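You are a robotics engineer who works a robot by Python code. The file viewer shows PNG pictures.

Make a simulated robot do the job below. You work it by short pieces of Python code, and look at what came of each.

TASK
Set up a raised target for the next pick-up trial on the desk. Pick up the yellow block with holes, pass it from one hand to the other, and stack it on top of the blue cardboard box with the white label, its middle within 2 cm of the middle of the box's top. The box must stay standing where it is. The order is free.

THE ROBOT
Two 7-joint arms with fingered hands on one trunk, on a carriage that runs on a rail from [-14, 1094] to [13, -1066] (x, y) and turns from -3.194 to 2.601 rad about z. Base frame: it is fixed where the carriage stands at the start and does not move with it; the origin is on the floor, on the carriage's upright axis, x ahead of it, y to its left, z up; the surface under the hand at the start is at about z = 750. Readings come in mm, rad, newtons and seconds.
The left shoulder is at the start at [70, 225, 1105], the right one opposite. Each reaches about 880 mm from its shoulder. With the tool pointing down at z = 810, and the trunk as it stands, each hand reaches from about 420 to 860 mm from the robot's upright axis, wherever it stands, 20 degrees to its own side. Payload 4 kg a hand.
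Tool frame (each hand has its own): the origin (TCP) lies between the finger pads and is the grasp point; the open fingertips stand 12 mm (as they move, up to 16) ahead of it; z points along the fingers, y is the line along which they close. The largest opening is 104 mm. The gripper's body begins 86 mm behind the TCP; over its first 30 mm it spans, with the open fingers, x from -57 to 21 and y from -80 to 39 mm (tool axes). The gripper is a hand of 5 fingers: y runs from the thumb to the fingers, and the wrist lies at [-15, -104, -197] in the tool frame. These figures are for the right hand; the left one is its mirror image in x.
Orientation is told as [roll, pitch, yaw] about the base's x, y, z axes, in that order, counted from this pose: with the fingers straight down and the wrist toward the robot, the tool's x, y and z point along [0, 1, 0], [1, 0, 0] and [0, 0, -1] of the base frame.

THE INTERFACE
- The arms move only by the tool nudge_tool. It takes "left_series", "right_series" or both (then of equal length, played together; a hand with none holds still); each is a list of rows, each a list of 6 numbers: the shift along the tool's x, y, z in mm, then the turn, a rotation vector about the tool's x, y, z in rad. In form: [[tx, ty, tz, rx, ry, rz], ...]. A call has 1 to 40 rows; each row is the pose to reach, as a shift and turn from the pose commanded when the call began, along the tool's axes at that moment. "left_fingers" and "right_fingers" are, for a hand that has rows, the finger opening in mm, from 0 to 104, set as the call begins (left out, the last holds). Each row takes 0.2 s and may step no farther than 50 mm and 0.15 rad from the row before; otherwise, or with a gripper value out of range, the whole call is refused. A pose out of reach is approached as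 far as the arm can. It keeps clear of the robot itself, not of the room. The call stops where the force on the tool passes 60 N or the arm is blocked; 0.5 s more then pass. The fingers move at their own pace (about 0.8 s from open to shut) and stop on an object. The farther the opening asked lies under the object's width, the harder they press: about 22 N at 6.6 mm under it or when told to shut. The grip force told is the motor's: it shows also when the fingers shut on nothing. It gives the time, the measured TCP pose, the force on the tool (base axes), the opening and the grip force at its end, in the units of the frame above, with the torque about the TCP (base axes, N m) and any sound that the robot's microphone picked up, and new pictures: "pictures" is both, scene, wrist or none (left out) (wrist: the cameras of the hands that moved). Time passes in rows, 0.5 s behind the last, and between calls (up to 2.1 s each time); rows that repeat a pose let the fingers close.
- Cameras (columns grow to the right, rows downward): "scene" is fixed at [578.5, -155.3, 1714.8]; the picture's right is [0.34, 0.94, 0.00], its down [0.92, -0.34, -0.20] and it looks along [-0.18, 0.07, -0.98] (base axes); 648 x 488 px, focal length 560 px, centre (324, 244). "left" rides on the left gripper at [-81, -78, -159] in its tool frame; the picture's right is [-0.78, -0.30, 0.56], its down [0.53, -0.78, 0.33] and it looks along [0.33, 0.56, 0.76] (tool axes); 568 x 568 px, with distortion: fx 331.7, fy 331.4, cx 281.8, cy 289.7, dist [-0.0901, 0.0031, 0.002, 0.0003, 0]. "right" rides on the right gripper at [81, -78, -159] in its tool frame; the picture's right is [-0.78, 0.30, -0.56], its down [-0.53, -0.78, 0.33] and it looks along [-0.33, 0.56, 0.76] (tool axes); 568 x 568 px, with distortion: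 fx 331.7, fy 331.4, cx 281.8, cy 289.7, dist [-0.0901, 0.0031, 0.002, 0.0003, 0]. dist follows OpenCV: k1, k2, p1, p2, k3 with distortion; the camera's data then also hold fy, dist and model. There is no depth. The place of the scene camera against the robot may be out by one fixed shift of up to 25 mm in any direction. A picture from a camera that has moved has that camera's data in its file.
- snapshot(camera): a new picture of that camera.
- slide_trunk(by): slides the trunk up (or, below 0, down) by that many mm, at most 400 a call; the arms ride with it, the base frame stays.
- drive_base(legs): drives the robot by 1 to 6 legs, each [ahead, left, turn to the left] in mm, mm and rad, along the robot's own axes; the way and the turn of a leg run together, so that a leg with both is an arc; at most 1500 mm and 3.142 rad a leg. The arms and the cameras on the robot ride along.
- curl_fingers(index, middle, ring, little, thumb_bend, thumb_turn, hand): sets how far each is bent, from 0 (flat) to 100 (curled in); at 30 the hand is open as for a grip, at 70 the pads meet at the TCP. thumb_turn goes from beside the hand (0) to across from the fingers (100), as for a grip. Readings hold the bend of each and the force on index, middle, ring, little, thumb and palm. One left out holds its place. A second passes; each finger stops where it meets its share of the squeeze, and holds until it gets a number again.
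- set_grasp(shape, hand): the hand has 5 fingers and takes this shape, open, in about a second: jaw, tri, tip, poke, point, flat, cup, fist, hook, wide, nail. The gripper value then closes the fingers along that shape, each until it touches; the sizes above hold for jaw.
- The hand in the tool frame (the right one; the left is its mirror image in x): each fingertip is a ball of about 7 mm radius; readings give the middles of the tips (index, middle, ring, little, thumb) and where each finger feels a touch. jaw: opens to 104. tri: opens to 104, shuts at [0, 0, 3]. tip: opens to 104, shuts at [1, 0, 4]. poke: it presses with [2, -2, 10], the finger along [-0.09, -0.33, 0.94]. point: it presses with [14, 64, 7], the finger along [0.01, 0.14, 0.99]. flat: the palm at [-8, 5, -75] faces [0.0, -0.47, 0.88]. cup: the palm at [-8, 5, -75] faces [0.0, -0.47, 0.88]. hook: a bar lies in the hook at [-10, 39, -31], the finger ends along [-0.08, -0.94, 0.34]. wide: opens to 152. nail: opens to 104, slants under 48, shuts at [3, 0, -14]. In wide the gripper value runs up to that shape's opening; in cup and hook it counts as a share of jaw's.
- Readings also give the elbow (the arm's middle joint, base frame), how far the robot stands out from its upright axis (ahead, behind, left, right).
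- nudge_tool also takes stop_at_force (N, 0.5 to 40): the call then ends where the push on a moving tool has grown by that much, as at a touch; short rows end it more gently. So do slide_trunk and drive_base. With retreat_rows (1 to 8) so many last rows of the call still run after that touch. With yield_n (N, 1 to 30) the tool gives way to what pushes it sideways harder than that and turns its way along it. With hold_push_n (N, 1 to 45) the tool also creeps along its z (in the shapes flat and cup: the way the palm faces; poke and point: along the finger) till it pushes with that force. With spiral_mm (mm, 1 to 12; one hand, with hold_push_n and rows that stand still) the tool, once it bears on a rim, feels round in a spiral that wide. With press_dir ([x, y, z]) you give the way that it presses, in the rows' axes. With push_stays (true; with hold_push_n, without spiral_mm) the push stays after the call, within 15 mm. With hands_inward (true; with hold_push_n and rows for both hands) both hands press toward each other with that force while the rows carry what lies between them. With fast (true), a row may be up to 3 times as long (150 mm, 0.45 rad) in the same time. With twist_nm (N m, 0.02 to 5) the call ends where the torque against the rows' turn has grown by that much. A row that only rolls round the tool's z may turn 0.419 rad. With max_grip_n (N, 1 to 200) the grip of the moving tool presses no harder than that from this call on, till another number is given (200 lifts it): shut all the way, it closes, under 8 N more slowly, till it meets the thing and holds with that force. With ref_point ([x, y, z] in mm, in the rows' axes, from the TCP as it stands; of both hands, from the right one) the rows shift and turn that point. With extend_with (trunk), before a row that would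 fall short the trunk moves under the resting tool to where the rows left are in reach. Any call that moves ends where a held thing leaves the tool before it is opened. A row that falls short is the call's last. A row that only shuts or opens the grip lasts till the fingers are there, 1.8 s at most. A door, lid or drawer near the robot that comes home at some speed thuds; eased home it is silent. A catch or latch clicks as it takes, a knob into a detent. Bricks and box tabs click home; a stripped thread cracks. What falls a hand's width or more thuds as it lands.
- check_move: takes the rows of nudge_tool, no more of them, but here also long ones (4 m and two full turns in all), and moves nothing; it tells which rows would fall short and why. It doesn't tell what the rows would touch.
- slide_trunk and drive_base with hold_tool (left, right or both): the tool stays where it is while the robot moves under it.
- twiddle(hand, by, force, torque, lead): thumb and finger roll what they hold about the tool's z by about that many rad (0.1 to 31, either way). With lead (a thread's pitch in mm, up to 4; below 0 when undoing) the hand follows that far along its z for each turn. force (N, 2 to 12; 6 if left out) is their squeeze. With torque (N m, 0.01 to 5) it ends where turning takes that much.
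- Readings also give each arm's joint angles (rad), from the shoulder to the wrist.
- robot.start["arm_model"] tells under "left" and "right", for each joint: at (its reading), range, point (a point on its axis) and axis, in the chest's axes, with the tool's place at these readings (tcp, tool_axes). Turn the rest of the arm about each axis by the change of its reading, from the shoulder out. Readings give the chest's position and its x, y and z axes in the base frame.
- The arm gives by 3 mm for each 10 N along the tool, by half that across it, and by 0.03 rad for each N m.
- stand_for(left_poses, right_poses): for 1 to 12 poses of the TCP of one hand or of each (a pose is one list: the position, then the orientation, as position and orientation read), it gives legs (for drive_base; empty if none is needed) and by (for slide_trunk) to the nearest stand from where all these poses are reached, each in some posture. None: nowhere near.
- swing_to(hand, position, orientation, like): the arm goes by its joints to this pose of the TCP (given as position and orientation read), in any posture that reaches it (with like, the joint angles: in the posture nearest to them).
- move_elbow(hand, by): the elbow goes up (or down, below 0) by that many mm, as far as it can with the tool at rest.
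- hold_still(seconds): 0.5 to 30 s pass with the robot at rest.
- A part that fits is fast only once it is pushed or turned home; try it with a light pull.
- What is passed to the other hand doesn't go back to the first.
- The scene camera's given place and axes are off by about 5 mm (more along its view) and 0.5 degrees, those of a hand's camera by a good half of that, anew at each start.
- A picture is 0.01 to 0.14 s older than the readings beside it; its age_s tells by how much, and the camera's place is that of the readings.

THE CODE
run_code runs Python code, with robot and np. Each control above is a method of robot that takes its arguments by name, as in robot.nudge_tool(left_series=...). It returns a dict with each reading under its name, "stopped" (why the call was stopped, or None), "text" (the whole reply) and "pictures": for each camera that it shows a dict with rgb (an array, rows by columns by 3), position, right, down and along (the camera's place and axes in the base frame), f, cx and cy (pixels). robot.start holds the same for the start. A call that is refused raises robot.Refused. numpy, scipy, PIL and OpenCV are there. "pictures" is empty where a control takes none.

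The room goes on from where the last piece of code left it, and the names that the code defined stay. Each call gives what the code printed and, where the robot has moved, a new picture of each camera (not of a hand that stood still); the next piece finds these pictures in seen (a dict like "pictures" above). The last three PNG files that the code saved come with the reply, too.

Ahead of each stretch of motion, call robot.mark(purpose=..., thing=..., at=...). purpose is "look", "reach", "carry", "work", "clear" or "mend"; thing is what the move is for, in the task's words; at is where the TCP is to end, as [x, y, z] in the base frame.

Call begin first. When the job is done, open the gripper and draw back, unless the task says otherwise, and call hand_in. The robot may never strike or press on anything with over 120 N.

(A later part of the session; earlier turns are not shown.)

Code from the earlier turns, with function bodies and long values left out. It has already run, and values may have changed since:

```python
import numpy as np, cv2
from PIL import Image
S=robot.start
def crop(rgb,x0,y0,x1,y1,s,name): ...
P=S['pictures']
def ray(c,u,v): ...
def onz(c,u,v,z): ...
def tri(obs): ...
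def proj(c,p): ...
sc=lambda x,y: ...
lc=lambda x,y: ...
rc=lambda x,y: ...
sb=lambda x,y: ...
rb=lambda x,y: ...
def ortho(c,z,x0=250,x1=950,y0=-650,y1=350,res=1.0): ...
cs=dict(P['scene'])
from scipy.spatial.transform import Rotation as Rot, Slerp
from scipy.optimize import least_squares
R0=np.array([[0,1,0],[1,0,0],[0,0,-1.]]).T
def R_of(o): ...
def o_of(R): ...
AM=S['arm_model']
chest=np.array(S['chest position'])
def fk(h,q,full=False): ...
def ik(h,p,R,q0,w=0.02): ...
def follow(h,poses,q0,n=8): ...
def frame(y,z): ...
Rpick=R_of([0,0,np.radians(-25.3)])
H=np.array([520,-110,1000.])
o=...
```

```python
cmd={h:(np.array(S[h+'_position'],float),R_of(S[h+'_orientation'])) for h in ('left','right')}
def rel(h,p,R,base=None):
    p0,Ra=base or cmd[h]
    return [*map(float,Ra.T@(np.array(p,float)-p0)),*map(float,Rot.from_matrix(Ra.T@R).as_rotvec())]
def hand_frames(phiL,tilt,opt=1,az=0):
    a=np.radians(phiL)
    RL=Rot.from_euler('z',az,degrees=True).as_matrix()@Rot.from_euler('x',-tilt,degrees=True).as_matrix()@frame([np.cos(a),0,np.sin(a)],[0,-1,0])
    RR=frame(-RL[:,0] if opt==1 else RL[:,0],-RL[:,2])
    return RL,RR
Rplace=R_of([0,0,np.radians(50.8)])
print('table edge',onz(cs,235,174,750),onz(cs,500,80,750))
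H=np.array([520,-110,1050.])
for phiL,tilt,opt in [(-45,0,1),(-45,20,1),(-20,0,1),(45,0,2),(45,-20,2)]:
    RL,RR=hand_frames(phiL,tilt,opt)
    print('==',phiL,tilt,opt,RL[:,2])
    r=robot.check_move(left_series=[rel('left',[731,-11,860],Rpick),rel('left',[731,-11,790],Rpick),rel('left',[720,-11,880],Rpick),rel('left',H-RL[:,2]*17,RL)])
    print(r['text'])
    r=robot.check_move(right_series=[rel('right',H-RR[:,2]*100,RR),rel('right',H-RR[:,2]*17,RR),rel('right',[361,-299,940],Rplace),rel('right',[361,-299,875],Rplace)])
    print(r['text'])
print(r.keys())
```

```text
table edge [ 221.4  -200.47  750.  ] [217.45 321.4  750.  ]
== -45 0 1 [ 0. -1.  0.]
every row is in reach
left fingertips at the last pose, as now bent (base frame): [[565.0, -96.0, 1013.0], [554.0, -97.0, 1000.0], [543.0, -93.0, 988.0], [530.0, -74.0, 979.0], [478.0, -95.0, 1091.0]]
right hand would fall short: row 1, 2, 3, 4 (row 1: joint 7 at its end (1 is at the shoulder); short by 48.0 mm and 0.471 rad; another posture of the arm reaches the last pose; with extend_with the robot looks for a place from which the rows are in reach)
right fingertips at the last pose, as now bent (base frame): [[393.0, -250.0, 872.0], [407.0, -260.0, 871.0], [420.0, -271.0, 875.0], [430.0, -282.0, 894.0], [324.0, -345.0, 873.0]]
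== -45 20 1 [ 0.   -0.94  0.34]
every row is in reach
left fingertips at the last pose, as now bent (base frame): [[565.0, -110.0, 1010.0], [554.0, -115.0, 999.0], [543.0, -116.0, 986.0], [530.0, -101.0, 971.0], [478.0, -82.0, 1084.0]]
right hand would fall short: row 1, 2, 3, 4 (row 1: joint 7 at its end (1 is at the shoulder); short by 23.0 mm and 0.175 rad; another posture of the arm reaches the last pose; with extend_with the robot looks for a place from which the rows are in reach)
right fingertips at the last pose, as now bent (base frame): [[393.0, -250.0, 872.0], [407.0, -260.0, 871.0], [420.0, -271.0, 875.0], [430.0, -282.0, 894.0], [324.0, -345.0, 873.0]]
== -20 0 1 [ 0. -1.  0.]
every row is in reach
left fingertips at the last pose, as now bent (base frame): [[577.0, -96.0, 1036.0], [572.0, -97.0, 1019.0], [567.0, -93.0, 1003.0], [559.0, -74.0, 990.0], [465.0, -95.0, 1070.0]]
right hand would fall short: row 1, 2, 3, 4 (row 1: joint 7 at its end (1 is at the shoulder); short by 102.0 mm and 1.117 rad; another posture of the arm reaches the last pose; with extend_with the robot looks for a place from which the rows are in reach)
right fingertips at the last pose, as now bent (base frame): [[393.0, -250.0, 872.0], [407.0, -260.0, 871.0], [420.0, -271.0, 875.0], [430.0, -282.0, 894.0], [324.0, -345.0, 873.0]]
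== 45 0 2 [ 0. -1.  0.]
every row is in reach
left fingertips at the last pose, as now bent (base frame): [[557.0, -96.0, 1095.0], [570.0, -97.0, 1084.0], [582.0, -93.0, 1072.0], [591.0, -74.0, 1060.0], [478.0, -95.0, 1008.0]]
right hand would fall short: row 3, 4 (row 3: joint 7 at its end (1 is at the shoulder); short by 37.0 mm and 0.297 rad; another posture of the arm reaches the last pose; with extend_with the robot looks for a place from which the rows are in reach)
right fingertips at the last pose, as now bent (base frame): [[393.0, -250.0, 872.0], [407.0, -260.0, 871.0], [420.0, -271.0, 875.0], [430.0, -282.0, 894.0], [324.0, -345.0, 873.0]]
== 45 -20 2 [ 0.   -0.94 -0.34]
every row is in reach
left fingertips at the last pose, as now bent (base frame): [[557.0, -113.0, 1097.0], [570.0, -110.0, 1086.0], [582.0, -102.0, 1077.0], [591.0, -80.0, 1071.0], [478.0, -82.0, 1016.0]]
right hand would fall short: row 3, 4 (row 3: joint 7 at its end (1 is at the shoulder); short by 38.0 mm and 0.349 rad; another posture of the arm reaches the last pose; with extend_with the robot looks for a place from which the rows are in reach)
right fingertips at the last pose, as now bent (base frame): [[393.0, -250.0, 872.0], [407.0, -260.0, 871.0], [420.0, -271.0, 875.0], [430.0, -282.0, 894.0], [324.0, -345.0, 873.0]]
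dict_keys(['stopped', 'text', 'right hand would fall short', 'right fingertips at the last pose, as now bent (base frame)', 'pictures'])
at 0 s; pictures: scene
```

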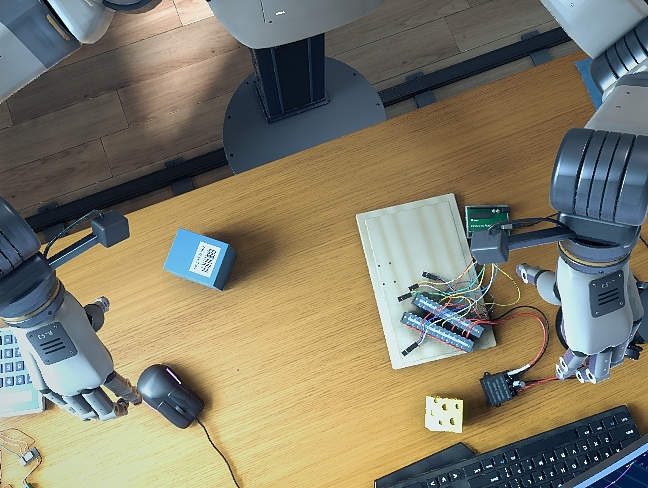

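```python
def short(r):
    return r['text'].split('\n')[0][:230]
for yaw in (-39.2,-20,0,15,30,50.8):
    Rp=R_of([0,0,np.radians(yaw)])
    o=follow('right',[(np.array([361,-299,940.]),Rp),(np.array([361,-299,875.]),Rp)],AM['right']['at'])
    r=robot.check_move(right_series=[rel('right',[361,-299,940],Rp),rel('right',[361,-299,875],Rp)])
    print(yaw,o[-1],short(r))
for H in (np.array([520,-110,1030.]),np.array([560,-60,1030.])):
  for phiL,tilt,opt in [(25,0,2),(45,0,2),(45,-20,2),(45,20,2),(60,0,2),(70,20,2),(-90,0,1)]:
    RL,RR=hand_frames(phiL,tilt,opt)
    o=follow('left',[(np.array([731,-11,790.]),Rpick),(np.array([720,-11,880.]),Rpick),(H-RL[:,2]*17,RL)],AM['left']['at'])
    o2=follow('right',[(H-RR[:,2]*100,RR),(H-RR[:,2]*17,RR)],AM['right']['at'])
    print(H,phiL,tilt,'\n  L',o[-1][0],round(o[-1][1],3),o[-1][2],'\n  R',o2[-1][0],round(o2[-1][1],3),o2[-1][2])
```

```text
-39.2 (array([ 1.2 ,  1.23, -1.27,  2.46, -2.19,  1.87, -1.33]), np.float64(0.39504664356267477), array([ 195.63, -538.15, 1062.89])) right hand would fall short: row 1, 2 (row 1: joint 4 at its end (1 is at the shoulder); short by 50.0 mm and 0.192 rad; the last pose is in reach with the trunk moved by 150.0 mm; with extend_with the robot looks for a place from
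-20 (array([ 0.81,  1.4 , -0.86,  2.46, -2.16,  1.54, -1.79]), np.float64(0.443860291344646), array([ 132.81, -556.56, 1064.67])) right hand would fall short: row 1, 2 (row 1: joint 4 at its end (1 is at the shoulder); short by 48.0 mm and 0.087 rad; the last pose is in reach with the trunk moved by 150.0 mm; with extend_with the robot looks for a place from
0 (array([ 0.8 ,  1.64, -0.94,  2.46, -2.05,  1.06, -2.18]), np.float64(0.354903367803514), array([  74.64, -564.53, 1118.43])) right hand would fall short: row 1, 2 (row 1: joint 4 at its end (1 is at the shoulder); short by 36.0 mm and 0.0 rad; the last pose is in reach with the trunk moved by 100.0 mm; with extend_with the robot looks for a place from w
15 (array([ 0.79,  1.74, -0.98,  2.46, -1.95,  0.82, -2.5 ]), np.float64(0.21938056427955943), array([  50.61, -562.32, 1141.39])) right hand would fall short: row 1, 2 (row 1: joint 4 at its end (1 is at the shoulder); short by 19.0 mm and 0.017 rad; the last pose is in reach with the trunk moved by 100.0 mm; with extend_with the robot looks for a place from
30 (array([ 0.74,  1.79, -0.97,  2.46, -1.82,  0.68, -2.83]), np.float64(0.05237427517223581), array([  39.92, -559.6 , 1156.34])) every row is in reach
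50.8 (array([-0.21,  2.36, -0.42,  2.36, -2.81, -0.2 , -1.9 ]), np.float64(0.002023822700184882), array([ 136.64, -470.21, 1331.83])) right hand would fall short: row 1, 2 (row 1: joint 7 at its end (1 is at the shoulder); short by 82.0 mm and 0.401 rad; another posture of the arm reaches the last pose; with extend_with the robot looks for a place from which the
[ 520. -110. 1030.] 25 0 
  L [ 0.42  0.19 -0.55  1.95  1.07 -0.41  0.7 ] 0.0 [222.14 280.56 805.6 ] 
  R [ 0.8   0.95 -0.53  1.95 -1.36  1.18 -1.06] 0.0 [ 231.5  -494.54  975.07]
[ 520. -110. 1030.] 45 0 
  L [ 0.37  0.08 -0.44  1.83  1.75 -0.49 -0.33] 0.0 [210.35 244.16 795.61] 
  R [ 0.69  1.02 -0.52  2.05 -1.45  0.9  -1.31] 0.0 [ 202.5  -509.32  974.03]
[ 520. -110. 1030.] 45 -20 
  L [ 0.63  0.32 -0.63  1.93  1.22 -0.53  0.35] 0.0 [276.5  321.97 851.95] 
  R [ 0.49  1.01 -0.5   2.   -1.06  0.6  -1.64] 0.0 [ 175.23 -506.75  946.82]
[ 520. -110. 1030.] 45 20 
  L [ 0.2  -0.27 -0.22  1.65  2.08 -0.75 -0.78] 0.0 [155.53 129.18 790.32] 
  R [ 0.92  0.91 -0.55  2.06 -1.68  1.33 -1.17] 0.0 [ 252.74 -487.04  988.32]
[ 520. -110. 1030.] 60 0 
  L [ 0.37 -0.02 -0.34  1.72  1.97 -0.71 -0.79] 0.0 [211.16 211.5  795.76] 
  R [ 0.62  1.07 -0.54  2.09 -1.47  0.66 -1.52] 0.0 [ 184.23 -518.02  976.14]
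[ 520. -110. 1030.] 70 20 
  L [ 0.31 -0.31 -0.16  1.44  2.28 -1.06 -1.31] 0.001 [189.29 120.58 804.27] 
  R [ 0.75  1.   -0.5   2.13 -1.74  0.97 -1.54] 0.0 [ 214.25 -505.56  978.28]
[ 520. -110. 1030.] -90 0 
  L [ 0.83  0.01 -0.38  1.76  1.19 -1.76  2.63] 0.0 [334.3  222.3  890.07] 
  R [ 0.57  1.13 -0.68  2.07 -0.95  0.22 -2.53] 0.0 [ 168.67 -526.11  982.19]
[ 560.  -60. 1030.] 25 0 
  L [ 0.46  0.25 -0.44  1.85  1.42 -0.47  0.43] 0.0 [233.14 300.52 815.83] 
  R [ 0.89  0.73 -0.57  1.83 -1.52  1.25 -1.  ] 0.0 [ 284.09 -441.93  953.84]
[ 560.  -60. 1030.] 45 0 
  L [ 0.42  0.09 -0.3   1.72  1.85 -0.65 -0.38] 0.0 [225.77 249.84 803.43] 
  R [ 0.78  0.77 -0.55  1.93 -1.65  1.01 -1.23] 0.0 [ 259.17 -454.6   940.19]
[ 560.  -60. 1030.] 45 -20 
  L [ 0.63  0.34 -0.49  1.82  1.5  -0.63  0.08] 0.0 [276.35 330.73 855.32] 
  R [ 0.6   0.77 -0.54  1.89 -1.35  0.68 -1.46] 0.0 [ 226.61 -453.55  907.98]
[ 560.  -60. 1030.] 45 20 
  L [ 0.31 -0.21 -0.11  1.56  2.12 -0.82 -0.72] 0.0 [189.55 152.61 795.04] 
  R [ 0.99  0.7  -0.61  1.93 -1.82  1.39 -1.14] 0.0 [ 304.38 -433.74  973.44]
[ 560.  -60. 1030.] 60 0 
  L [ 0.44  0.01 -0.23  1.6   2.03 -0.83 -0.79] 0.0 [234.44 226.09 807.06] 
  R [ 0.7   0.79 -0.53  1.98 -1.72  0.82 -1.42] 0.0 [ 241.57 -459.49  928.37]
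[ 560.  -60. 1030.] 70 20 
  L [ 0.42 -0.24 -0.05  1.34  2.31 -1.13 -1.25] 0.0 [223.58 144.16 812.52] 
  R [ 0.84  0.76 -0.56  2.01 -1.91  1.08 -1.51] 0.0 [ 272.27 -449.95  949.47]
[ 560.  -60. 1030.] -90 0 
  L [ 0.89  0.12 -0.33  1.64  1.29 -1.76  2.52] 0.0 [345.07 258.79 906.64] 
  R [ 0.57  0.79 -0.54  1.97 -1.6   0.43 -2.06] 0.0 [ 216.96 -459.42  907.51]
at 0 s; pictures: scene
```

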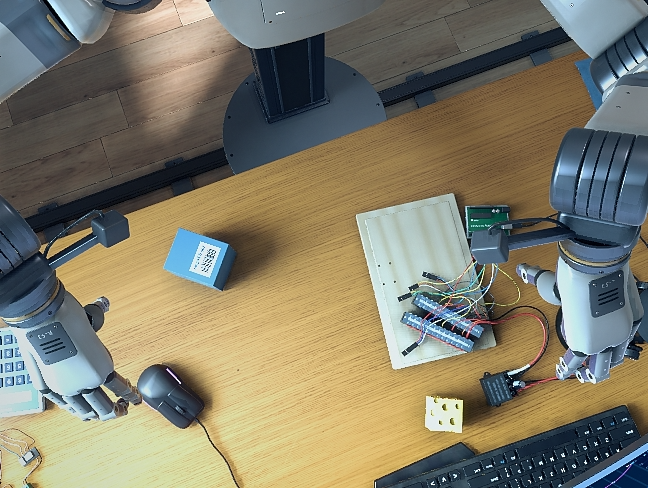

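```python
chest0=np.array(S['chest position'])
for up in (120,170):
  chest=chest0+[0,0,up]
  print('#### up',up)
  for H in (np.array([520,-130,1060.]),):
    for phiL,tilt,opt in [(25,0,2),(45,0,2),(45,-15,2),(60,0,2)]:
      RL,RR=hand_frames(phiL,tilt,opt)
      chest=chest0.copy()
      qp=follow('left',[(np.array([731,-11,790.]),Rpick)],AM['left']['at'])[-1][0]
      chest=chest0+[0,0,up]
      o=follow('left',[(H-RL[:,2]*17,RL)],qp)
      o2=follow('right',[(H-RR[:,2]*100,RR),(H-RR[:,2]*17,RR)],AM['right']['at'])
      print(H,phiL,tilt,'\n  L',o[-1][0],round(o[-1][1],3),o[-1][2],'\n  R',o2[-1][0],round(o2[-1][1],3),o2[-1][2])
      if phiL==45 and tilt==0:
        for yaw in (-39.2,0,20,35,50.8):
          Rp=R_of([0,0,np.radians(yaw)])
          o3=follow('right',[(np.array([361,-299,930.]),Rp),(np.array([361,-299,875.]),Rp)],o2[-1][0])
          print('     place',yaw,o3[0][0],round(o3[0][1],3),o3[1][0],round(o3[1][1],3),o3[1][2])
chest=chest0.copy()
```

```text
#### up 120
[ 520. -130. 1060.] 25 0 
  L [ 0.3   0.15 -0.59  1.78  1.6  -0.31  0.02] 0.001 [185.82 267.03 907.83] 
  R [ 0.6   1.   -0.56  1.9  -1.34  1.04 -1.29] 0.0 [ 194.04 -504.54 1076.71]
[ 520. -130. 1060.] 45 0 
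  L [ 0.24 -0.04 -0.39  1.63  1.97 -0.64 -0.76] 0.0 [169.81 205.89 900.47] 
  R [ 0.51  1.07 -0.58  1.97 -1.35  0.73 -1.59] 0.0 [ 168.86 -517.6  1083.27]
     place -39.2 [ 0.62  1.17 -0.96  2.46 -2.57  1.84 -1.38] 0.271 [ 0.57  1.21 -1.19  2.46 -2.81  1.69 -1.25] 0.25 [ 150.92 -536.11 1114.89]
     place 0 [ 0.35  1.6  -0.8   2.46 -2.46  0.93 -1.97] 0.228 [-0.11  1.47 -0.54  2.46 -2.81  1.   -1.85] 0.207 [  82.55 -561.24 1178.07]
     place 20 [ 0.32  1.72 -0.83  2.46 -2.4   0.64 -2.28] 0.035 [ 0.26  1.6  -0.93  2.39 -2.66  0.64 -2.17] 0.015 [  84.09 -564.51 1222.02]
     place 35 [ 0.27  1.75 -0.77  2.4  -2.08  0.48 -2.77] 0.0 [ 0.22  1.62 -0.86  2.32 -2.3   0.46 -2.7 ] 0.0 [  83.04 -564.54 1230.32]
     place 50.8 [-0.49  2.3  -0.34  2.31 -1.85 -0.17 -2.95] 0.215 [-0.65  1.98 -0.17  2.23 -2.04  0.06 -2.95] 0.0 [ 165.85 -537.55 1319.29]
[ 520. -130. 1060.] 45 -15 
  L [ 0.43  0.24 -0.64  1.77  1.66 -0.41 -0.3 ] 0.0 [224.94 294.31 929.88] 
  R [ 0.36  1.01 -0.53  1.89 -0.99  0.63 -1.93] 0.0 [ 154.   -506.16 1053.77]
[ 520. -130. 1060.] 60 0 
  L [ 0.28 -0.08 -0.33  1.51  2.11 -0.85 -1.12] 0.0 [183.69 191.03 906.3 ] 
  R [ 0.46  1.11 -0.64  1.99 -1.25  0.49 -1.92] 0.0 [ 156.95 -524.25 1089.57]
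#### up 170
[ 520. -130. 1060.] 25 0 
  L [ 0.19  0.04 -0.48  1.66  1.79 -0.46 -0.33] 0.001 [152.67 231.43 945.18] 
  R [ 0.52  0.98 -0.6   1.85 -1.35  0.98 -1.4 ] 0.0 [ 184.5  -499.97 1111.37]
[ 520. -130. 1060.] 45 0 
  L [ 0.2  -0.08 -0.34  1.51  2.05 -0.76 -0.94] 0.0 [156.55 193.2  947.73] 
  R [ 0.43  1.04 -0.62  1.91 -1.33  0.67 -1.73] 0.0 [ 162.16 -511.57 1117.4 ]
     place -39.2 [ 0.45  1.19 -1.03  2.46 -2.81  1.72 -1.31] 0.071 [ 1.47  1.06 -2.36  2.37 -2.81  1.49 -0.77] 0.036 [ 245.88 -514.5  1243.48]
     place 0 [ 0.2   1.51 -0.86  2.46 -2.8   0.97 -1.81] 0.032 [-0.49  0.8  -0.01  2.36 -2.81  1.12 -2.53] 0.004 [ -23.97 -468.47 1058.05]
     place 20 [ 0.18  1.61 -0.84  2.4  -2.65  0.64 -2.17] 0.0 [ 0.1   1.48 -0.88  2.29 -2.81  0.61 -2.15] 0.0 [  88.23 -561.41 1231.17]
     place 35 [ 0.16  1.64 -0.79  2.33 -2.29  0.46 -2.69] 0.0 [ 0.1   1.5  -0.84  2.22 -2.45  0.44 -2.67] 0.0 [  87.96 -562.36 1238.92]
     place 50.8 [ 1.91  1.54 -2.52  2.32 -2.2   0.52 -2.95] 0.28 [ 1.73  1.44 -2.52  2.18 -2.26  0.3  -2.95] 0.262 [ 127.   -560.02 1268.12]
[ 520. -130. 1060.] 45 -15 
  L [ 0.33  0.16 -0.56  1.67  1.8  -0.51 -0.58] 0.0 [195.4  269.9  961.85] 
  R [ 0.3   0.94 -0.54  1.81 -0.95  0.64 -2.09] 0.0 [ 147.65 -493.4  1081.75]
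[ 520. -130. 1060.] 60 0 
  L [ 0.26 -0.1  -0.3   1.38  2.17 -0.96 -1.26] 0.001 [176.33 184.4  954.57] 
  R [ 0.39  1.07 -0.66  1.92 -1.17  0.46 -2.11] 0.0 [ 152.01 -515.81 1119.64]
at 0 s; pictures: none, as the robot has not moved
```

```python
from scipy.interpolate import CubicSpline
def path(h,wps,step=40,astep=0.12,n=None,ease=True):
    """smooth rows through waypoints [(p,R),...] from the commanded pose"""
    ps=[cmd[h][0]]+[np.array(w[0],float) for w in wps];Rs=[cmd[h][1]]+[w[1] for w in wps]
    L=[max(np.linalg.norm(ps[i+1]-ps[i])/step,np.linalg.norm(Rot.from_matrix(Rs[i].T@Rs[i+1]).as_rotvec())/astep,1e-3) for i in range(len(wps))]
    T=np.r_[0,np.cumsum(L)]
    from scipy.interpolate import PchipInterpolator
    sp=PchipInterpolator(T,np.array(ps)) if len(ps)>2 else (lambda t: ps[0]+(ps[1]-ps[0])*t/T[-1])
    sl=Slerp(T,Rot.from_matrix(Rs))
    N=n or int(np.ceil(T[-1]))+(2 if ease else 0)
    while True:
        w=np.ones(N)
        if ease and N>=4: w[0]=w[-1]=0.35;w[1]=w[-2]=0.75
        ts=np.minimum(np.cumsum(w)/w.sum()*T[-1],T[-1])
        poses=[(np.array(sp(t)),sl(t).as_matrix()) for t in ts]
        al=[cmd[h]]+poses
        dm=max(np.linalg.norm(al[i+1][0]-al[i][0]) for i in range(N));am=max(np.linalg.norm(Rot.from_matrix(al[i][1].T@al[i+1][1]).as_rotvec()) for i in range(N))
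        if (dm<49 and am<0.147) or n: break
        N+=1
    return [rel(h,*q) for q in poses],poses
def show(r,hs=('left','right')):
    print('t',r['t'],'stopped',r['stopped'])
    for h in hs:
        for k in ('position','orientation','force','ft_torque','width','grasp_force','finger forces','fingertips','joint angles','elbow'):
            if h+'_'+k in r: print(' ',h,k,r[h+'_'+k])
    print(' chest',r.get('chest position'))
hov=np.array([730,-11,865.])
robot.mark(purpose='reach',thing='yellow block with holes',at=[731,-11,788])
r=robot.set_grasp(shape='tri',hand='left'); print(r['text'])
rows,poses=path('left',[([705,15,960],R_of([0,0,np.radians(-17)])),(hov,Rpick)])
c=robot.check_move(left_series=rows);print(len(rows),short(c))
if 'every row' in c['text']:
    r=robot.nudge_tool(left_series=rows,left_fingers=82);cmd['left']=poses[-1];print(r['text'])
```

```text
t: 0.9
left_position: [628.6, 86.1, 1076.1]
left_orientation: [0.001, 0.0, 0.001]
left_force: [-0.9, 1.0, -0.7]
left_ft_torque: [0.01, -0.03, 0.02]
left_width: 102.1
left_grasp_force: 0.1
left_shape: tri
left_bend: [31.0, 30.0, 92.0, 92.0, 30.0, 97.0]
left_finger forces: [0.1, 0.0, 0.0, 0.0, 0.1, 0.1]
left_fingertips: [[-8.3, 57.7, 3.0], [8.8, 58.3, 4.2], [25.0, -7.9, -50.3], [36.7, -9.6, -55.8], [0.2, -58.9, 1.4]]
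left_joint angles: [1.454, 0.333, -0.867, 1.548, 0.813, -1.855, 0.838]
left_elbow: [396.4, 322.4, 1081.3]
right_position: [492.2, -384.7, 1034.8]
right_orientation: [0.001, 0.0, -0.001]
right_force: [0.7, -0.1, -0.4]
right_ft_torque: [0.02, 0.0, -0.01]
right_width: 103.7
right_grasp_force: 0.0
right_shape: jaw
right_bend: [30.0, 30.0, 30.0, 30.0, 30.0, 97.0]
right_finger forces: [0.1, 0.1, 0.0, 0.1, 0.0, 0.0]
right_fingertips: [[6.1, 57.8, 2.7], [-11.3, 59.3, 3.9], [-27.9, 59.1, -0.3], [-43.2, 57.7, -19.3], [-0.9, -59.6, 2.4]]
right_joint angles: [1.014, 1.33, -0.513, 2.023, -1.831, 1.552, -2.583]
right_elbow: [154.3, -553.7, 1071.0]
trunk travel left (down, up): [-600.0, 340.0]
robot x, y, heading: [2.2, 0.6, -0.002]
stands out: [705.0, 228.0, 1316.0, 1287.0]
chest position: [0.7, 0.8, 1105.7]
chest axes: [[1.0, 0.0, 0.0], [0.0, 1.0, 0.0], [0.0, 0.0, 1.0]]
9 every row is in reach
t: 3.2
left_position: [729.0, -11.6, 865.1]
left_orientation: [-0.002, 0.002, -0.447]
left_force: [0.3, 0.6, -0.1]
left_ft_torque: [-0.01, -0.04, -0.02]
left_width: 82.8
left_grasp_force: 0.0
left_shape: tri
left_bend: [38.0, 38.0, 95.0, 96.0, 39.0, 98.0]
left_finger forces: [0.0, 0.0, 0.0, 0.0, 0.1, 0.0]
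left_fingertips: [[-8.9, 48.2, 4.0], [8.5, 47.7, 4.7], [24.9, -7.0, -54.9], [36.3, -8.1, -62.2], [-0.2, -49.4, 3.3]]
left_joint angles: [1.234, 0.099, -1.002, 0.988, 0.808, -1.173, 0.291]
left_elbow: [392.6, 242.8, 1003.2]
right_position: [492.3, -384.7, 1034.7]
right_orientation: [0.001, 0.0, -0.001]
right_force: [0.0, 0.2, 0.4]
right_ft_torque: [0.03, -0.01, 0.0]
right_width: 103.7
right_grasp_force: 0.1
right_shape: jaw
right_bend: [30.0, 30.0, 30.0, 30.0, 30.0, 97.0]
right_finger forces: [0.0, 0.0, 0.1, 0.0, 0.1, 0.1]
right_fingertips: [[6.1, 57.8, 2.7], [-11.3, 59.3, 3.9], [-27.9, 59.1, -0.3], [-43.2, 57.7, -19.3], [-0.9, -59.6, 2.4]]
right_joint angles: [1.014, 1.33, -0.513, 2.023, -1.831, 1.55, -2.583]
right_elbow: [154.3, -553.7, 1071.0]
left joints allow a turn about the tool's z of: [0.873, -1.222]
trunk travel left (down, up): [-600.0, 340.0]
robot x, y, heading: [2.2, 0.6, -0.002]
stands out: [803.0, 228.0, 1316.0, 1287.0]
chest position: [0.7, 0.8, 1105.8]
chest axes: [[1.0, 0.0, 0.0], [0.0, 1.0, 0.0], [0.0, 0.0, 1.0]]
at 3 s; pictures: scene, left
```

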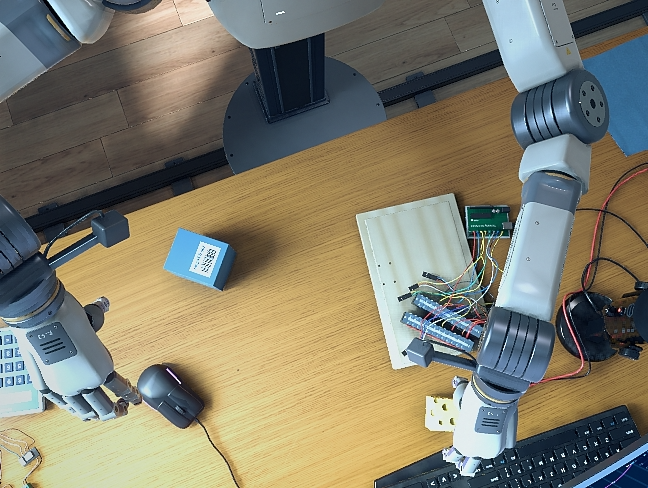

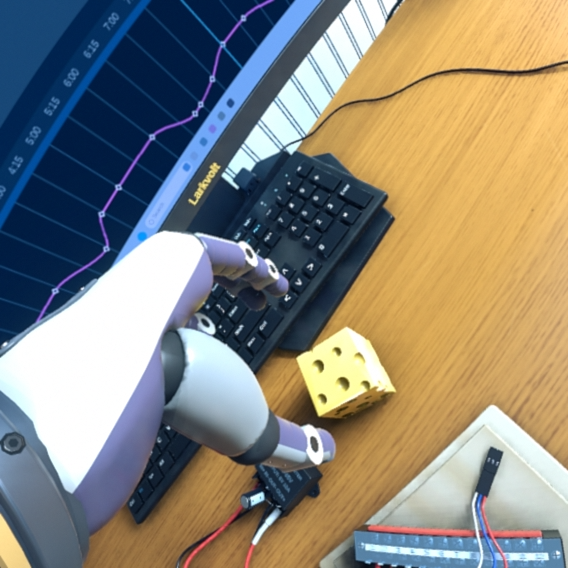

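```python
P1=dict(seen); print({a:b for a,b in P1['left'].items() if a!='rgb'})
crop(P1['left']['rgb'],285,315,405,435,8,'a.png')
```

```text
{'position': array([ 623.1,  -50.8, 1025. ]), 'right': array([-0.6 , -0.57, -0.56]), 'down': array([-0.47,  0.82, -0.33]), 'along': array([ 0.64,  0.06, -0.76]), 'f': 331.7, 'cx': 281.8, 'cy': 289.7, 'fy': 331.4, 'dist': array([-0.09,  0.  ,  0.  ,  0.  ,  0.  ]), 'model': 'radial', 'age_s': 0.018}
at 3 s; pictures: a.png
```

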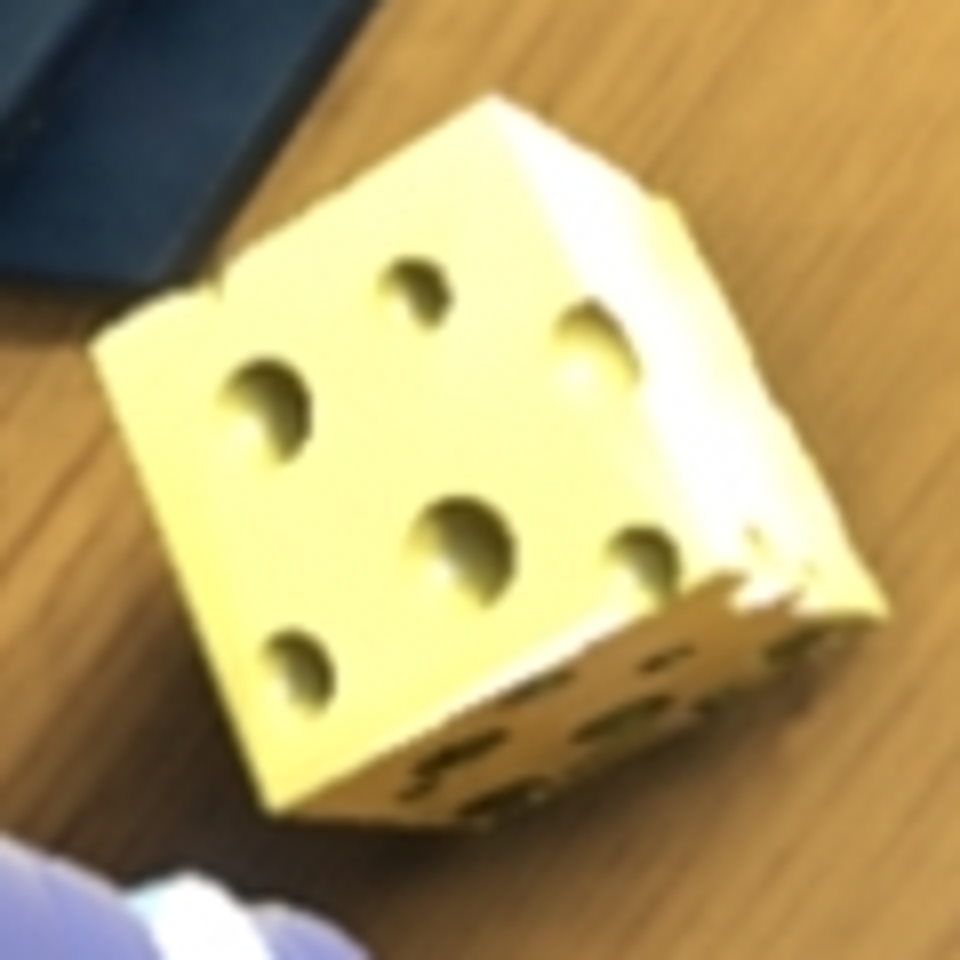

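```python
l2=lambda x,y:(285+x/8-.5,315+y/8-.5)
for b,b2 in [((447,517),(460,551)),((346,400),(265,410)),((312,553),(295,672)),((472,361),(414,292)),((229,321),(89,346)),((568,259),(494,93)),((262,624),(272,813))]:
    print(tri([(P['left'],*lc(*b)),(P1['left'],*l2(*b2))]))
# corner signs (u along -25deg, v along +65deg, top)
obs=[(P1['left'],l2(89,346),(1,1,1)),(P1['left'],l2(494,93),(1,-1,1)),(P1['left'],l2(272,813),(-1,1,1)),(P1['left'],l2(735,570),(-1,-1,1)),
     (P1['left'],l2(890,613),(-1,-1,0)),(P1['left'],l2(675,203),(1,-1,0)),(P1['left'],l2(490,828),(-1,1,0)),
     (P['left'],lc(229,321),(1,1,1)),(P['left'],lc(568,259),(1,-1,1)),(P['left'],lc(262,624),(-1,1,1)),(P['left'],lc(655,672),(-1,-1,0)),(P['left'],lc(330,715),(-1,1,0)),
     (P['right'],rc(212,181),(1,1,1)),(P['right'],rc(380,428),(1,-1,1)),(P['right'],rc(370,688),(1,-1,0)),(P['right'],rc(27,768),(-1,-1,0))]
def corner(x,s):
    cx,cy,zb,yaw,a,b,h=x[:7];u=np.array([np.cos(yaw),np.sin(yaw),0]);v=np.array([-np.sin(yaw),np.cos(yaw),0])
    return np.array([cx,cy,zb+h*s[2]])+u*a/2*s[0]+v*b/2*s[1]
def f(x):
    res=[]
    for c,uv,s in obs:
        p=corner(x,s)
        if c is P['right']: p=p+x[7:10]
        res+=list(proj(c,p)[0]-uv)
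    return np.r_[res,x[7:10]/6]
r=least_squares(f,[731,-11,750,-.44,49,49,49,0,0,0]);print(r.x,np.degrees(r.x[3]),r.fun)
```

```text
(array([710.71,  -8.96, 814.44]), [np.float64(0.1561297712746161), np.float64(0.15612977127487004)])
(array([733.21,  -6.64, 814.52]), [np.float64(0.007500771809996192), np.float64(0.00750077180998275)])
(array([716.8 ,   8.88, 812.87]), [np.float64(0.1507865864955712), np.float64(0.15078658649580448)])
(array([727.59, -23.53, 816.14]), [np.float64(0.14000344948635238), np.float64(0.14000344948671734)])
(array([754.51,   0.82, 811.07]), [np.float64(0.5719916549276641), np.float64(0.5719916549277625)])
(array([732.62, -41.65, 816.7 ]), [np.float64(0.5035685665339187), np.float64(0.503568566533869)])
(array([712.35,  20.08, 809.85]), [np.float64(0.08321226656623877), np.float64(0.08321226656637384)])
[724.42 -10.44 762.07  -0.42  46.79  46.57  47.15  -4.16 -10.11  -7.1 ] -24.219484590002118 [-0.01 -0.5  -0.01 -0.34 -0.17 -0.01 -0.11 -0.52  0.91  0.44  0.21 -0.15
  0.11 -0.04 -0.14  0.64 -0.92  0.74 -0.17  0.15 -0.39  0.07  0.02 -0.23
  0.06  0.08 -0.32  0.31  0.02 -0.45  0.1  -0.41 -0.69 -1.69 -1.18]
at 3 s; pictures: none, as the robot has not moved
```

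```python
for zb in (745,750,755):
    def g(x):
        xx=np.r_[x[0],x[1],zb,x[2],x[3],x[3],x[3]]
        return np.concatenate([proj(c,corner(xx,s))[0]-uv for c,uv,s in obs[:7]])
    r=least_squares(g,[731,-11,-.44,49]);print(zb,r.x,np.degrees(r.x[2]),np.abs(r.fun).max())
# desk height from the wood grain: left (start) against left (now) and right (start)
def hp(im):
    g=cv2.cvtColor(im,cv2.COLOR_RGB2GRAY).astype(np.float32);return cv2.GaussianBlur(g,(0,0),1)-cv2.GaussianBlur(g,(0,0),6)
for z in (740,750,760):
    out=[]
    for A,B,reg in [(P['left'],P1['left'],(640,720,60,170)),(P['left'],P1['left'],(770,830,-170,-40)),(P['right'],P1['left'],(770,830,-170,-40)),(P['right'],P1['left'],(760,950,-380,-240)),(P['scene'],P1['left'],(770,810,-170,-40))]:
        a=hp(ortho(A,z,*reg));b=hp(ortho(B,z,reg[0]-20,reg[1]+20,reg[2]-20,reg[3]+20))
        m=cv2.matchTemplate(b,a,cv2.TM_CCOEFF_NORMED);_,mx,_,l=cv2.minMaxLoc(m)
        out.append((20-l[1],20-l[0],round(mx,2)))
    print(z,out)
im=P1['left']['rgb'].copy();im=cv2.resize(im,None,fx=3,fy=3,interpolation=cv2.INTER_CUBIC)
pL=np.array([729.0,-11.6,865.1]);RLm=R_of([-0.002,0.002,-0.447])
for t in [[-8.9, 48.2, 4.0], [8.5, 47.7, 4.7],[-0.2, -49.4, 3.3]]:
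    q=pL+RLm@np.array(t);uv=proj(P1['left'],q)[0];d=(q-P1['left']['position'])@P1['left']['along']
    cv2.circle(im,tuple(int(round(v)) for v in (uv+.5)*3),int(7*331/d*3),(255,0,0),1)
Image.fromarray(im[650:1500,600:1300]).save('a.png')
```

```text
745 [731.13  -7.56  -0.42  49.58] -24.12580091169109 0.5205078949464337
750 [729.21  -8.33  -0.42  48.69] -24.125800876607855 0.5205078358877131
755 [727.28  -9.11  -0.42  47.81] -24.125800904978757 0.5205078703365302
740 [(0, 13, 0.48), (3, 2, 0.81), (4, 0, 0.82), (6, -6, 0.89), (3, -6, 0.77)]
750 [(0, 9, 0.56), (2, 2, 0.82), (6, 8, 0.79), (7, 3, 0.89), (-1, -2, 0.76)]
760 [(0, 5, 0.57), (0, 2, 0.73), (7, 19, 0.59), (9, 13, 0.9), (-5, 2, 0.73)]
at 3 s; pictures: a.png
```

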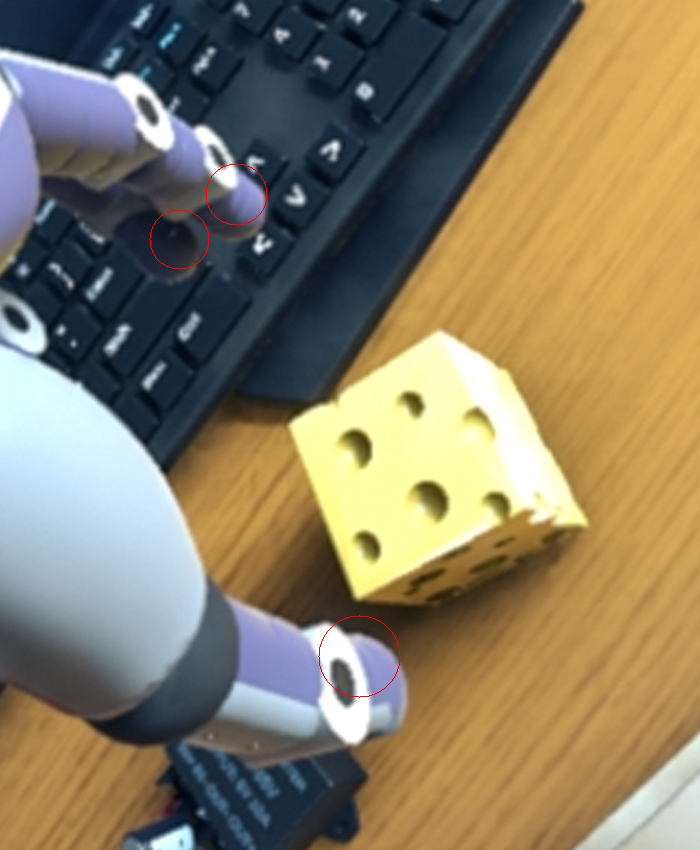

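```python
Rpick=R_of([0,0,np.radians(-24.2)])
pk=np.array([731,-9.8,787.])
robot.mark(purpose='reach',thing='yellow block with holes',at=pk.tolist())
rows,poses=path('left',[(pk,Rpick)],n=4)
r=robot.nudge_tool(left_series=rows);cmd['left']=poses[-1];show(r,['left'])
if r['stopped'] is None and np.linalg.norm(r['left_force'])<4:
    r=robot.nudge_tool(left_series=[[0]*6],left_fingers=0,max_grip_n=14);print(r['text'])
```

```text
t 4.8 stopped None
  left position [732.5, -9.6, 787.8]
  left orientation [0.001, 0.004, -0.421]
  left force [-0.2, -0.2, -1.1]
  left ft_torque [0.02, -0.01, 0.01]
  left width 82.8
  left grasp_force 0.0
  left finger forces [0.0, 0.0, 0.0, 0.1, 0.0, 0.0]
  left fingertips [[-8.9, 48.2, 4.0], [8.5, 47.7, 4.7], [24.9, -7.0, -54.9], [36.3, -8.1, -62.2], [-0.2, -49.4, 3.3]]
  left joint angles [1.133, 0.073, -1.023, 0.901, 0.738, -1.033, 0.295]
  left elbow [384.2, 231.1, 971.1]
 chest [0.7, 0.8, 1105.8]
t: 6.8
left_position: [732.4, -9.8, 788.0]
left_orientation: [0.001, 0.004, -0.421]
left_force: [0.4, 0.3, -0.4]
left_mean force: [0.06, 0.04, 0.05]
left_ft_torque: [-0.04, -0.03, 0.0]
left_width: 44.3
left_grasp_force: 13.7
left_shape: tri
left_bend: [54.0, 55.0, 95.0, 96.0, 52.0, 100.0]
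left_finger forces: [1.9, 2.3, 0.0, 0.1, 4.2, 0.0]
left_fingertips: [[-9.4, 26.9, 3.9], [9.9, 27.5, 3.0], [24.8, -6.6, -56.0], [37.5, -8.2, -62.5], [0.1, -33.1, 2.8]]
left_touch: [[-8.9, 22.1, 3.9], [7.6, 22.5, 2.9], -, -, [-0.8, -27.1, 2.4]]
left_joint angles: [1.133, 0.073, -1.023, 0.901, 0.738, -1.033, 0.295]
left_elbow: [384.2, 231.1, 971.1]
right_position: [492.3, -384.7, 1034.7]
right_orientation: [0.001, 0.0, -0.001]
right_force: [-1.1, -0.3, -0.3]
right_mean force: [-0.09, 0.07, 0.0]
right_ft_torque: [0.01, -0.01, 0.01]
right_width: 103.7
right_grasp_force: 0.0
right_shape: jaw
right_bend: [30.0, 30.0, 30.0, 30.0, 30.0, 97.0]
right_finger forces: [0.0, 0.1, 0.0, 0.1, 0.0, 0.0]
right_fingertips: [[6.1, 57.8, 2.7], [-11.3, 59.3, 3.9], [-27.9, 59.1, -0.3], [-43.2, 57.7, -19.3], [-0.9, -59.6, 2.4]]
right_joint angles: [1.014, 1.33, -0.513, 2.023, -1.831, 1.55, -2.583]
right_elbow: [154.3, -553.7, 1071.0]
left joints allow a turn about the tool's z of: [0.698, -1.047]
trunk travel left (down, up): [-600.0, 340.0]
robot x, y, heading: [2.2, 0.6, -0.002]
stands out: [796.0, 228.0, 1316.0, 1287.0]
chest position: [0.7, 0.8, 1105.8]
chest axes: [[1.0, 0.0, 0.0], [0.0, 1.0, 0.0], [0.0, 0.0, 1.0]]
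at 7 s; pictures: scene, left
```

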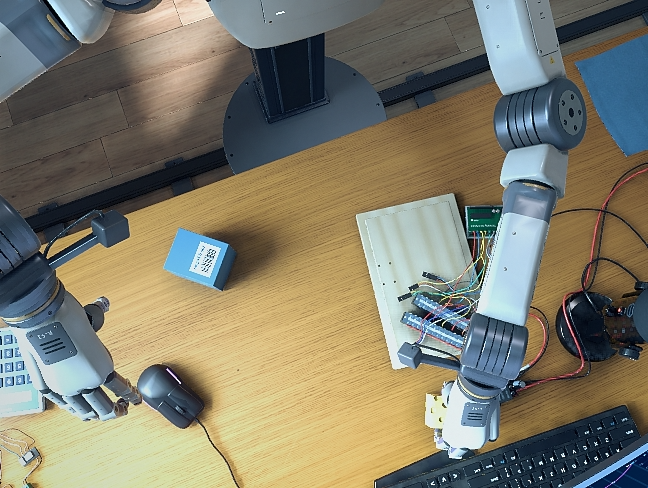

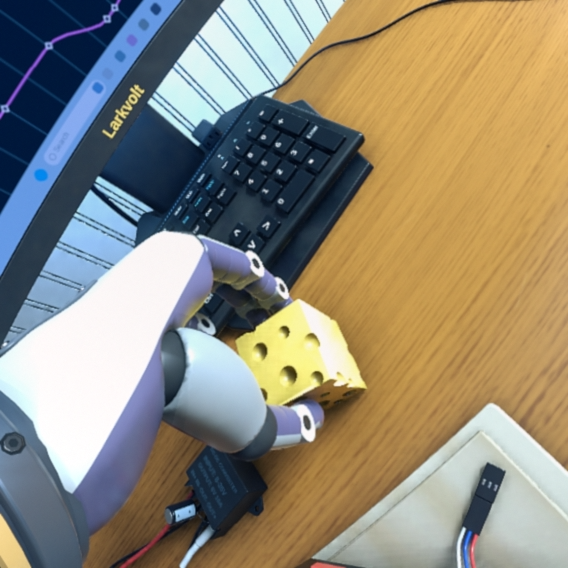

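```python
P2=dict(seen)
robot.mark(purpose='carry',thing='yellow block with holes',at=[732,-10,938])
r=robot.slide_trunk(by=150);print(r['text'])
last=r
```

```text
t: 9.3
left_position: [731.7, -10.0, 936.8]
left_orientation: [0.001, 0.004, -0.421]
left_force: [-1.2, -0.1, 0.4]
left_ft_torque: [0.02, 0.0, -0.02]
left_width: 41.7
left_grasp_force: 13.8
left_shape: tri
left_bend: [54.0, 55.0, 100.0, 100.0, 53.0, 100.0]
left_finger forces: [6.7, 7.2, 0.0, 0.0, 13.6, 0.1]
left_fingertips: [[-9.4, 26.9, 3.9], [8.7, 27.0, 3.8], [25.7, -4.3, -65.9], [37.2, -6.5, -70.9], [-0.4, -31.3, 2.9]]
left_touch: [[-8.5, 23.3, 3.7], [8.3, 22.6, 3.7], -, -, [-0.4, -26.0, 2.5]]
left_joint angles: [1.136, 0.077, -1.038, 0.901, 0.749, -1.026, 0.302]
left_elbow: [384.6, 233.6, 1121.9]
right_position: [493.0, -385.5, 1184.0]
right_orientation: [0.001, 0.001, -0.001]
right_force: [0.5, 0.0, 0.5]
right_ft_torque: [0.02, 0.0, 0.0]
right_width: 103.7
right_grasp_force: 0.1
right_shape: jaw
right_bend: [30.0, 30.0, 30.0, 30.0, 30.0, 97.0]
right_finger forces: [0.0, 0.0, 0.0, 0.1, 0.1, 0.0]
right_fingertips: [[6.1, 57.8, 2.7], [-11.3, 59.3, 3.9], [-27.9, 59.1, -0.3], [-43.2, 57.7, -19.3], [-0.9, -59.6, 2.4]]
right_joint angles: [1.004, 1.328, -0.503, 2.023, -1.834, 1.552, -2.585]
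right_elbow: [158.4, -554.3, 1223.4]
trunk travel left (down, up): [-750.0, 190.0]
robot x, y, heading: [2.2, 0.6, -0.002]
stands out: [796.0, 228.0, 1316.0, 1287.0]
chest position: [1.5, 0.5, 1256.3]
chest axes: [[1.0, 0.0, -0.0005], [0.0, 1.0, 0.0001], [0.0005, -0.0001, 1.0]]
at 9 s; pictures: scene, right, left
```

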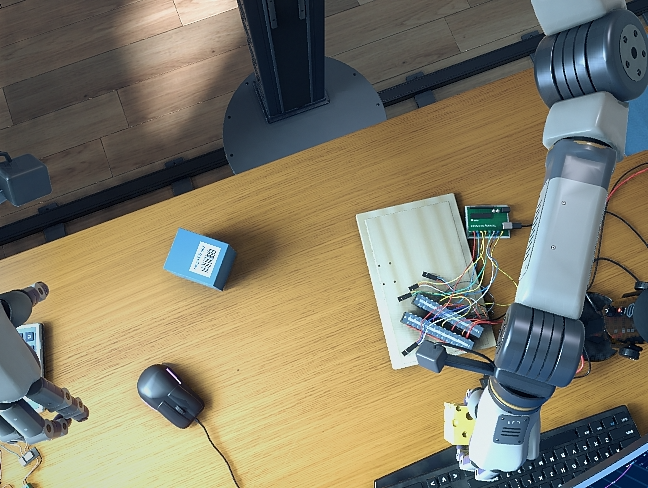

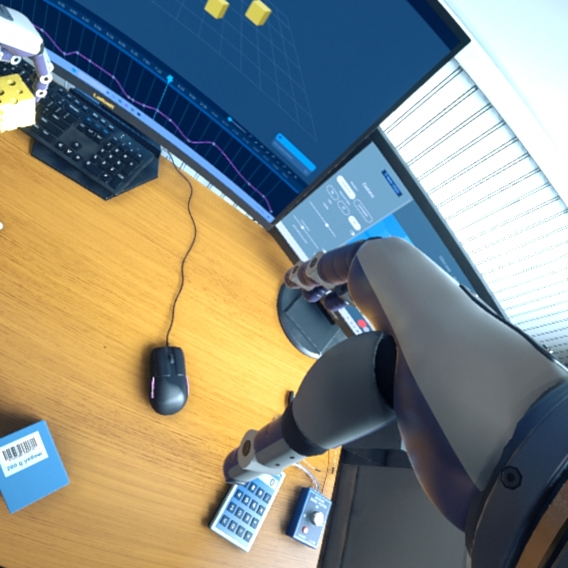

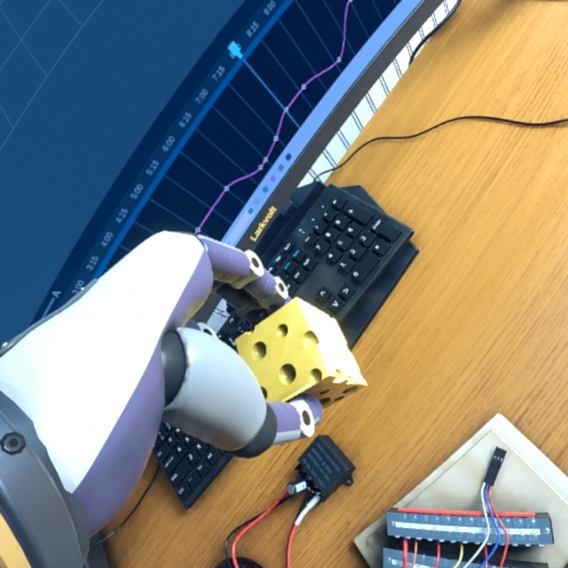

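```python
P3=dict(seen)
crop(P3['left']['rgb'],225,280,385,420,6,'a.png')
crop(P3['right']['rgb'],0,410,90,520,9,'b.png')
for h in cmd: cmd[h]=(cmd[h][0]+[0,0,150],cmd[h][1])
chest=np.array(last['chest position'])
qL=np.array(last['left_joint angles']);qR=np.array(last['right_joint angles'])
for H,phiL,tilt in [([520,-130,1080],45,0),([520,-130,1080],45,-15),([520,-130,1080],35,-15),([540,-150,1080],55,-10)]:
    H=np.array(H,float);RL,RR=hand_frames(phiL,tilt,2)
    print('==',H,phiL,tilt)
    print(short(robot.check_move(left_series=[rel('left',H-RL[:,2]*13,RL)])))
    print('  ',follow('left',[(H-RL[:,2]*13,RL)],qL)[-1])
    for yaw in (25,35,50.8):
        Rp=R_of([0,0,np.radians(yaw)])
        print(yaw,short(robot.check_move(right_series=[rel('right',H-RR[:,2]*90,RR),rel('right',H-RR[:,2]*13,RR),rel('right',[361,-299,930],Rp),rel('right',[361,-299,868],Rp)])))
```

```text
== [ 520. -130. 1080.] 45 0
every row is in reach
   (array([ 0.23, -0.05, -0.38,  1.61,  1.98, -0.66, -0.8 ]), np.float64(0.0005253474129494913), array([166.64, 199.99, 930.27]))
25 every row is in reach
35 every row is in reach
50.8 right hand would fall short: row 3, 4 (row 3: joint 7 at its end (1 is at the shoulder); short by 65.0 mm and 0.541 rad; another posture of the arm reaches the last pose; with extend_with the robot looks for a place from which the
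== [ 520. -130. 1080.] 45 -15
every row is in reach
   (array([ 0.41,  0.21, -0.63,  1.75,  1.69, -0.43, -0.36]), np.float64(0.0004620297175325445), array([218.83, 286.4 , 955.34]))
25 every row is in reach
35 every row is in reach
50.8 right hand would fall short: row 3, 4 (row 3: joint 7 at its end (1 is at the shoulder); short by 79.0 mm and 0.698 rad; another posture of the arm reaches the last pose; with extend_with the robot looks for a place from which the
== [ 520. -130. 1080.] 35 -15
every row is in reach
   (array([ 0.51,  0.34, -0.81,  1.81,  1.29, -0.25,  0.29]), np.float64(0.0004165186784510117), array([241.41, 325.69, 978.66]))
25 every row is in reach
35 every row is in reach
50.8 right hand would fall short: row 3, 4 (row 3: joint 7 at its end (1 is at the shoulder); short by 69.0 mm and 0.628 rad; another posture of the arm reaches the last pose; with extend_with the robot looks for a place from which the
== [ 540. -150. 1080.] 55 -10
every row is in reach
   (array([ 0.38, -0.01, -0.46,  1.53,  1.93, -0.68, -0.88]), np.float64(0.00044041770565410863), array([214.8 , 214.49, 947.53]))
25 every row is in reach
35 every row is in reach
50.8 right hand would fall short: row 3, 4 (row 3: joint 7 at its end (1 is at the shoulder); short by 93.0 mm and 0.75 rad; another posture of the arm reaches the last pose; with extend_with the robot looks for a place from which the
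at 9 s; pictures: scene, a.png, b.png
```

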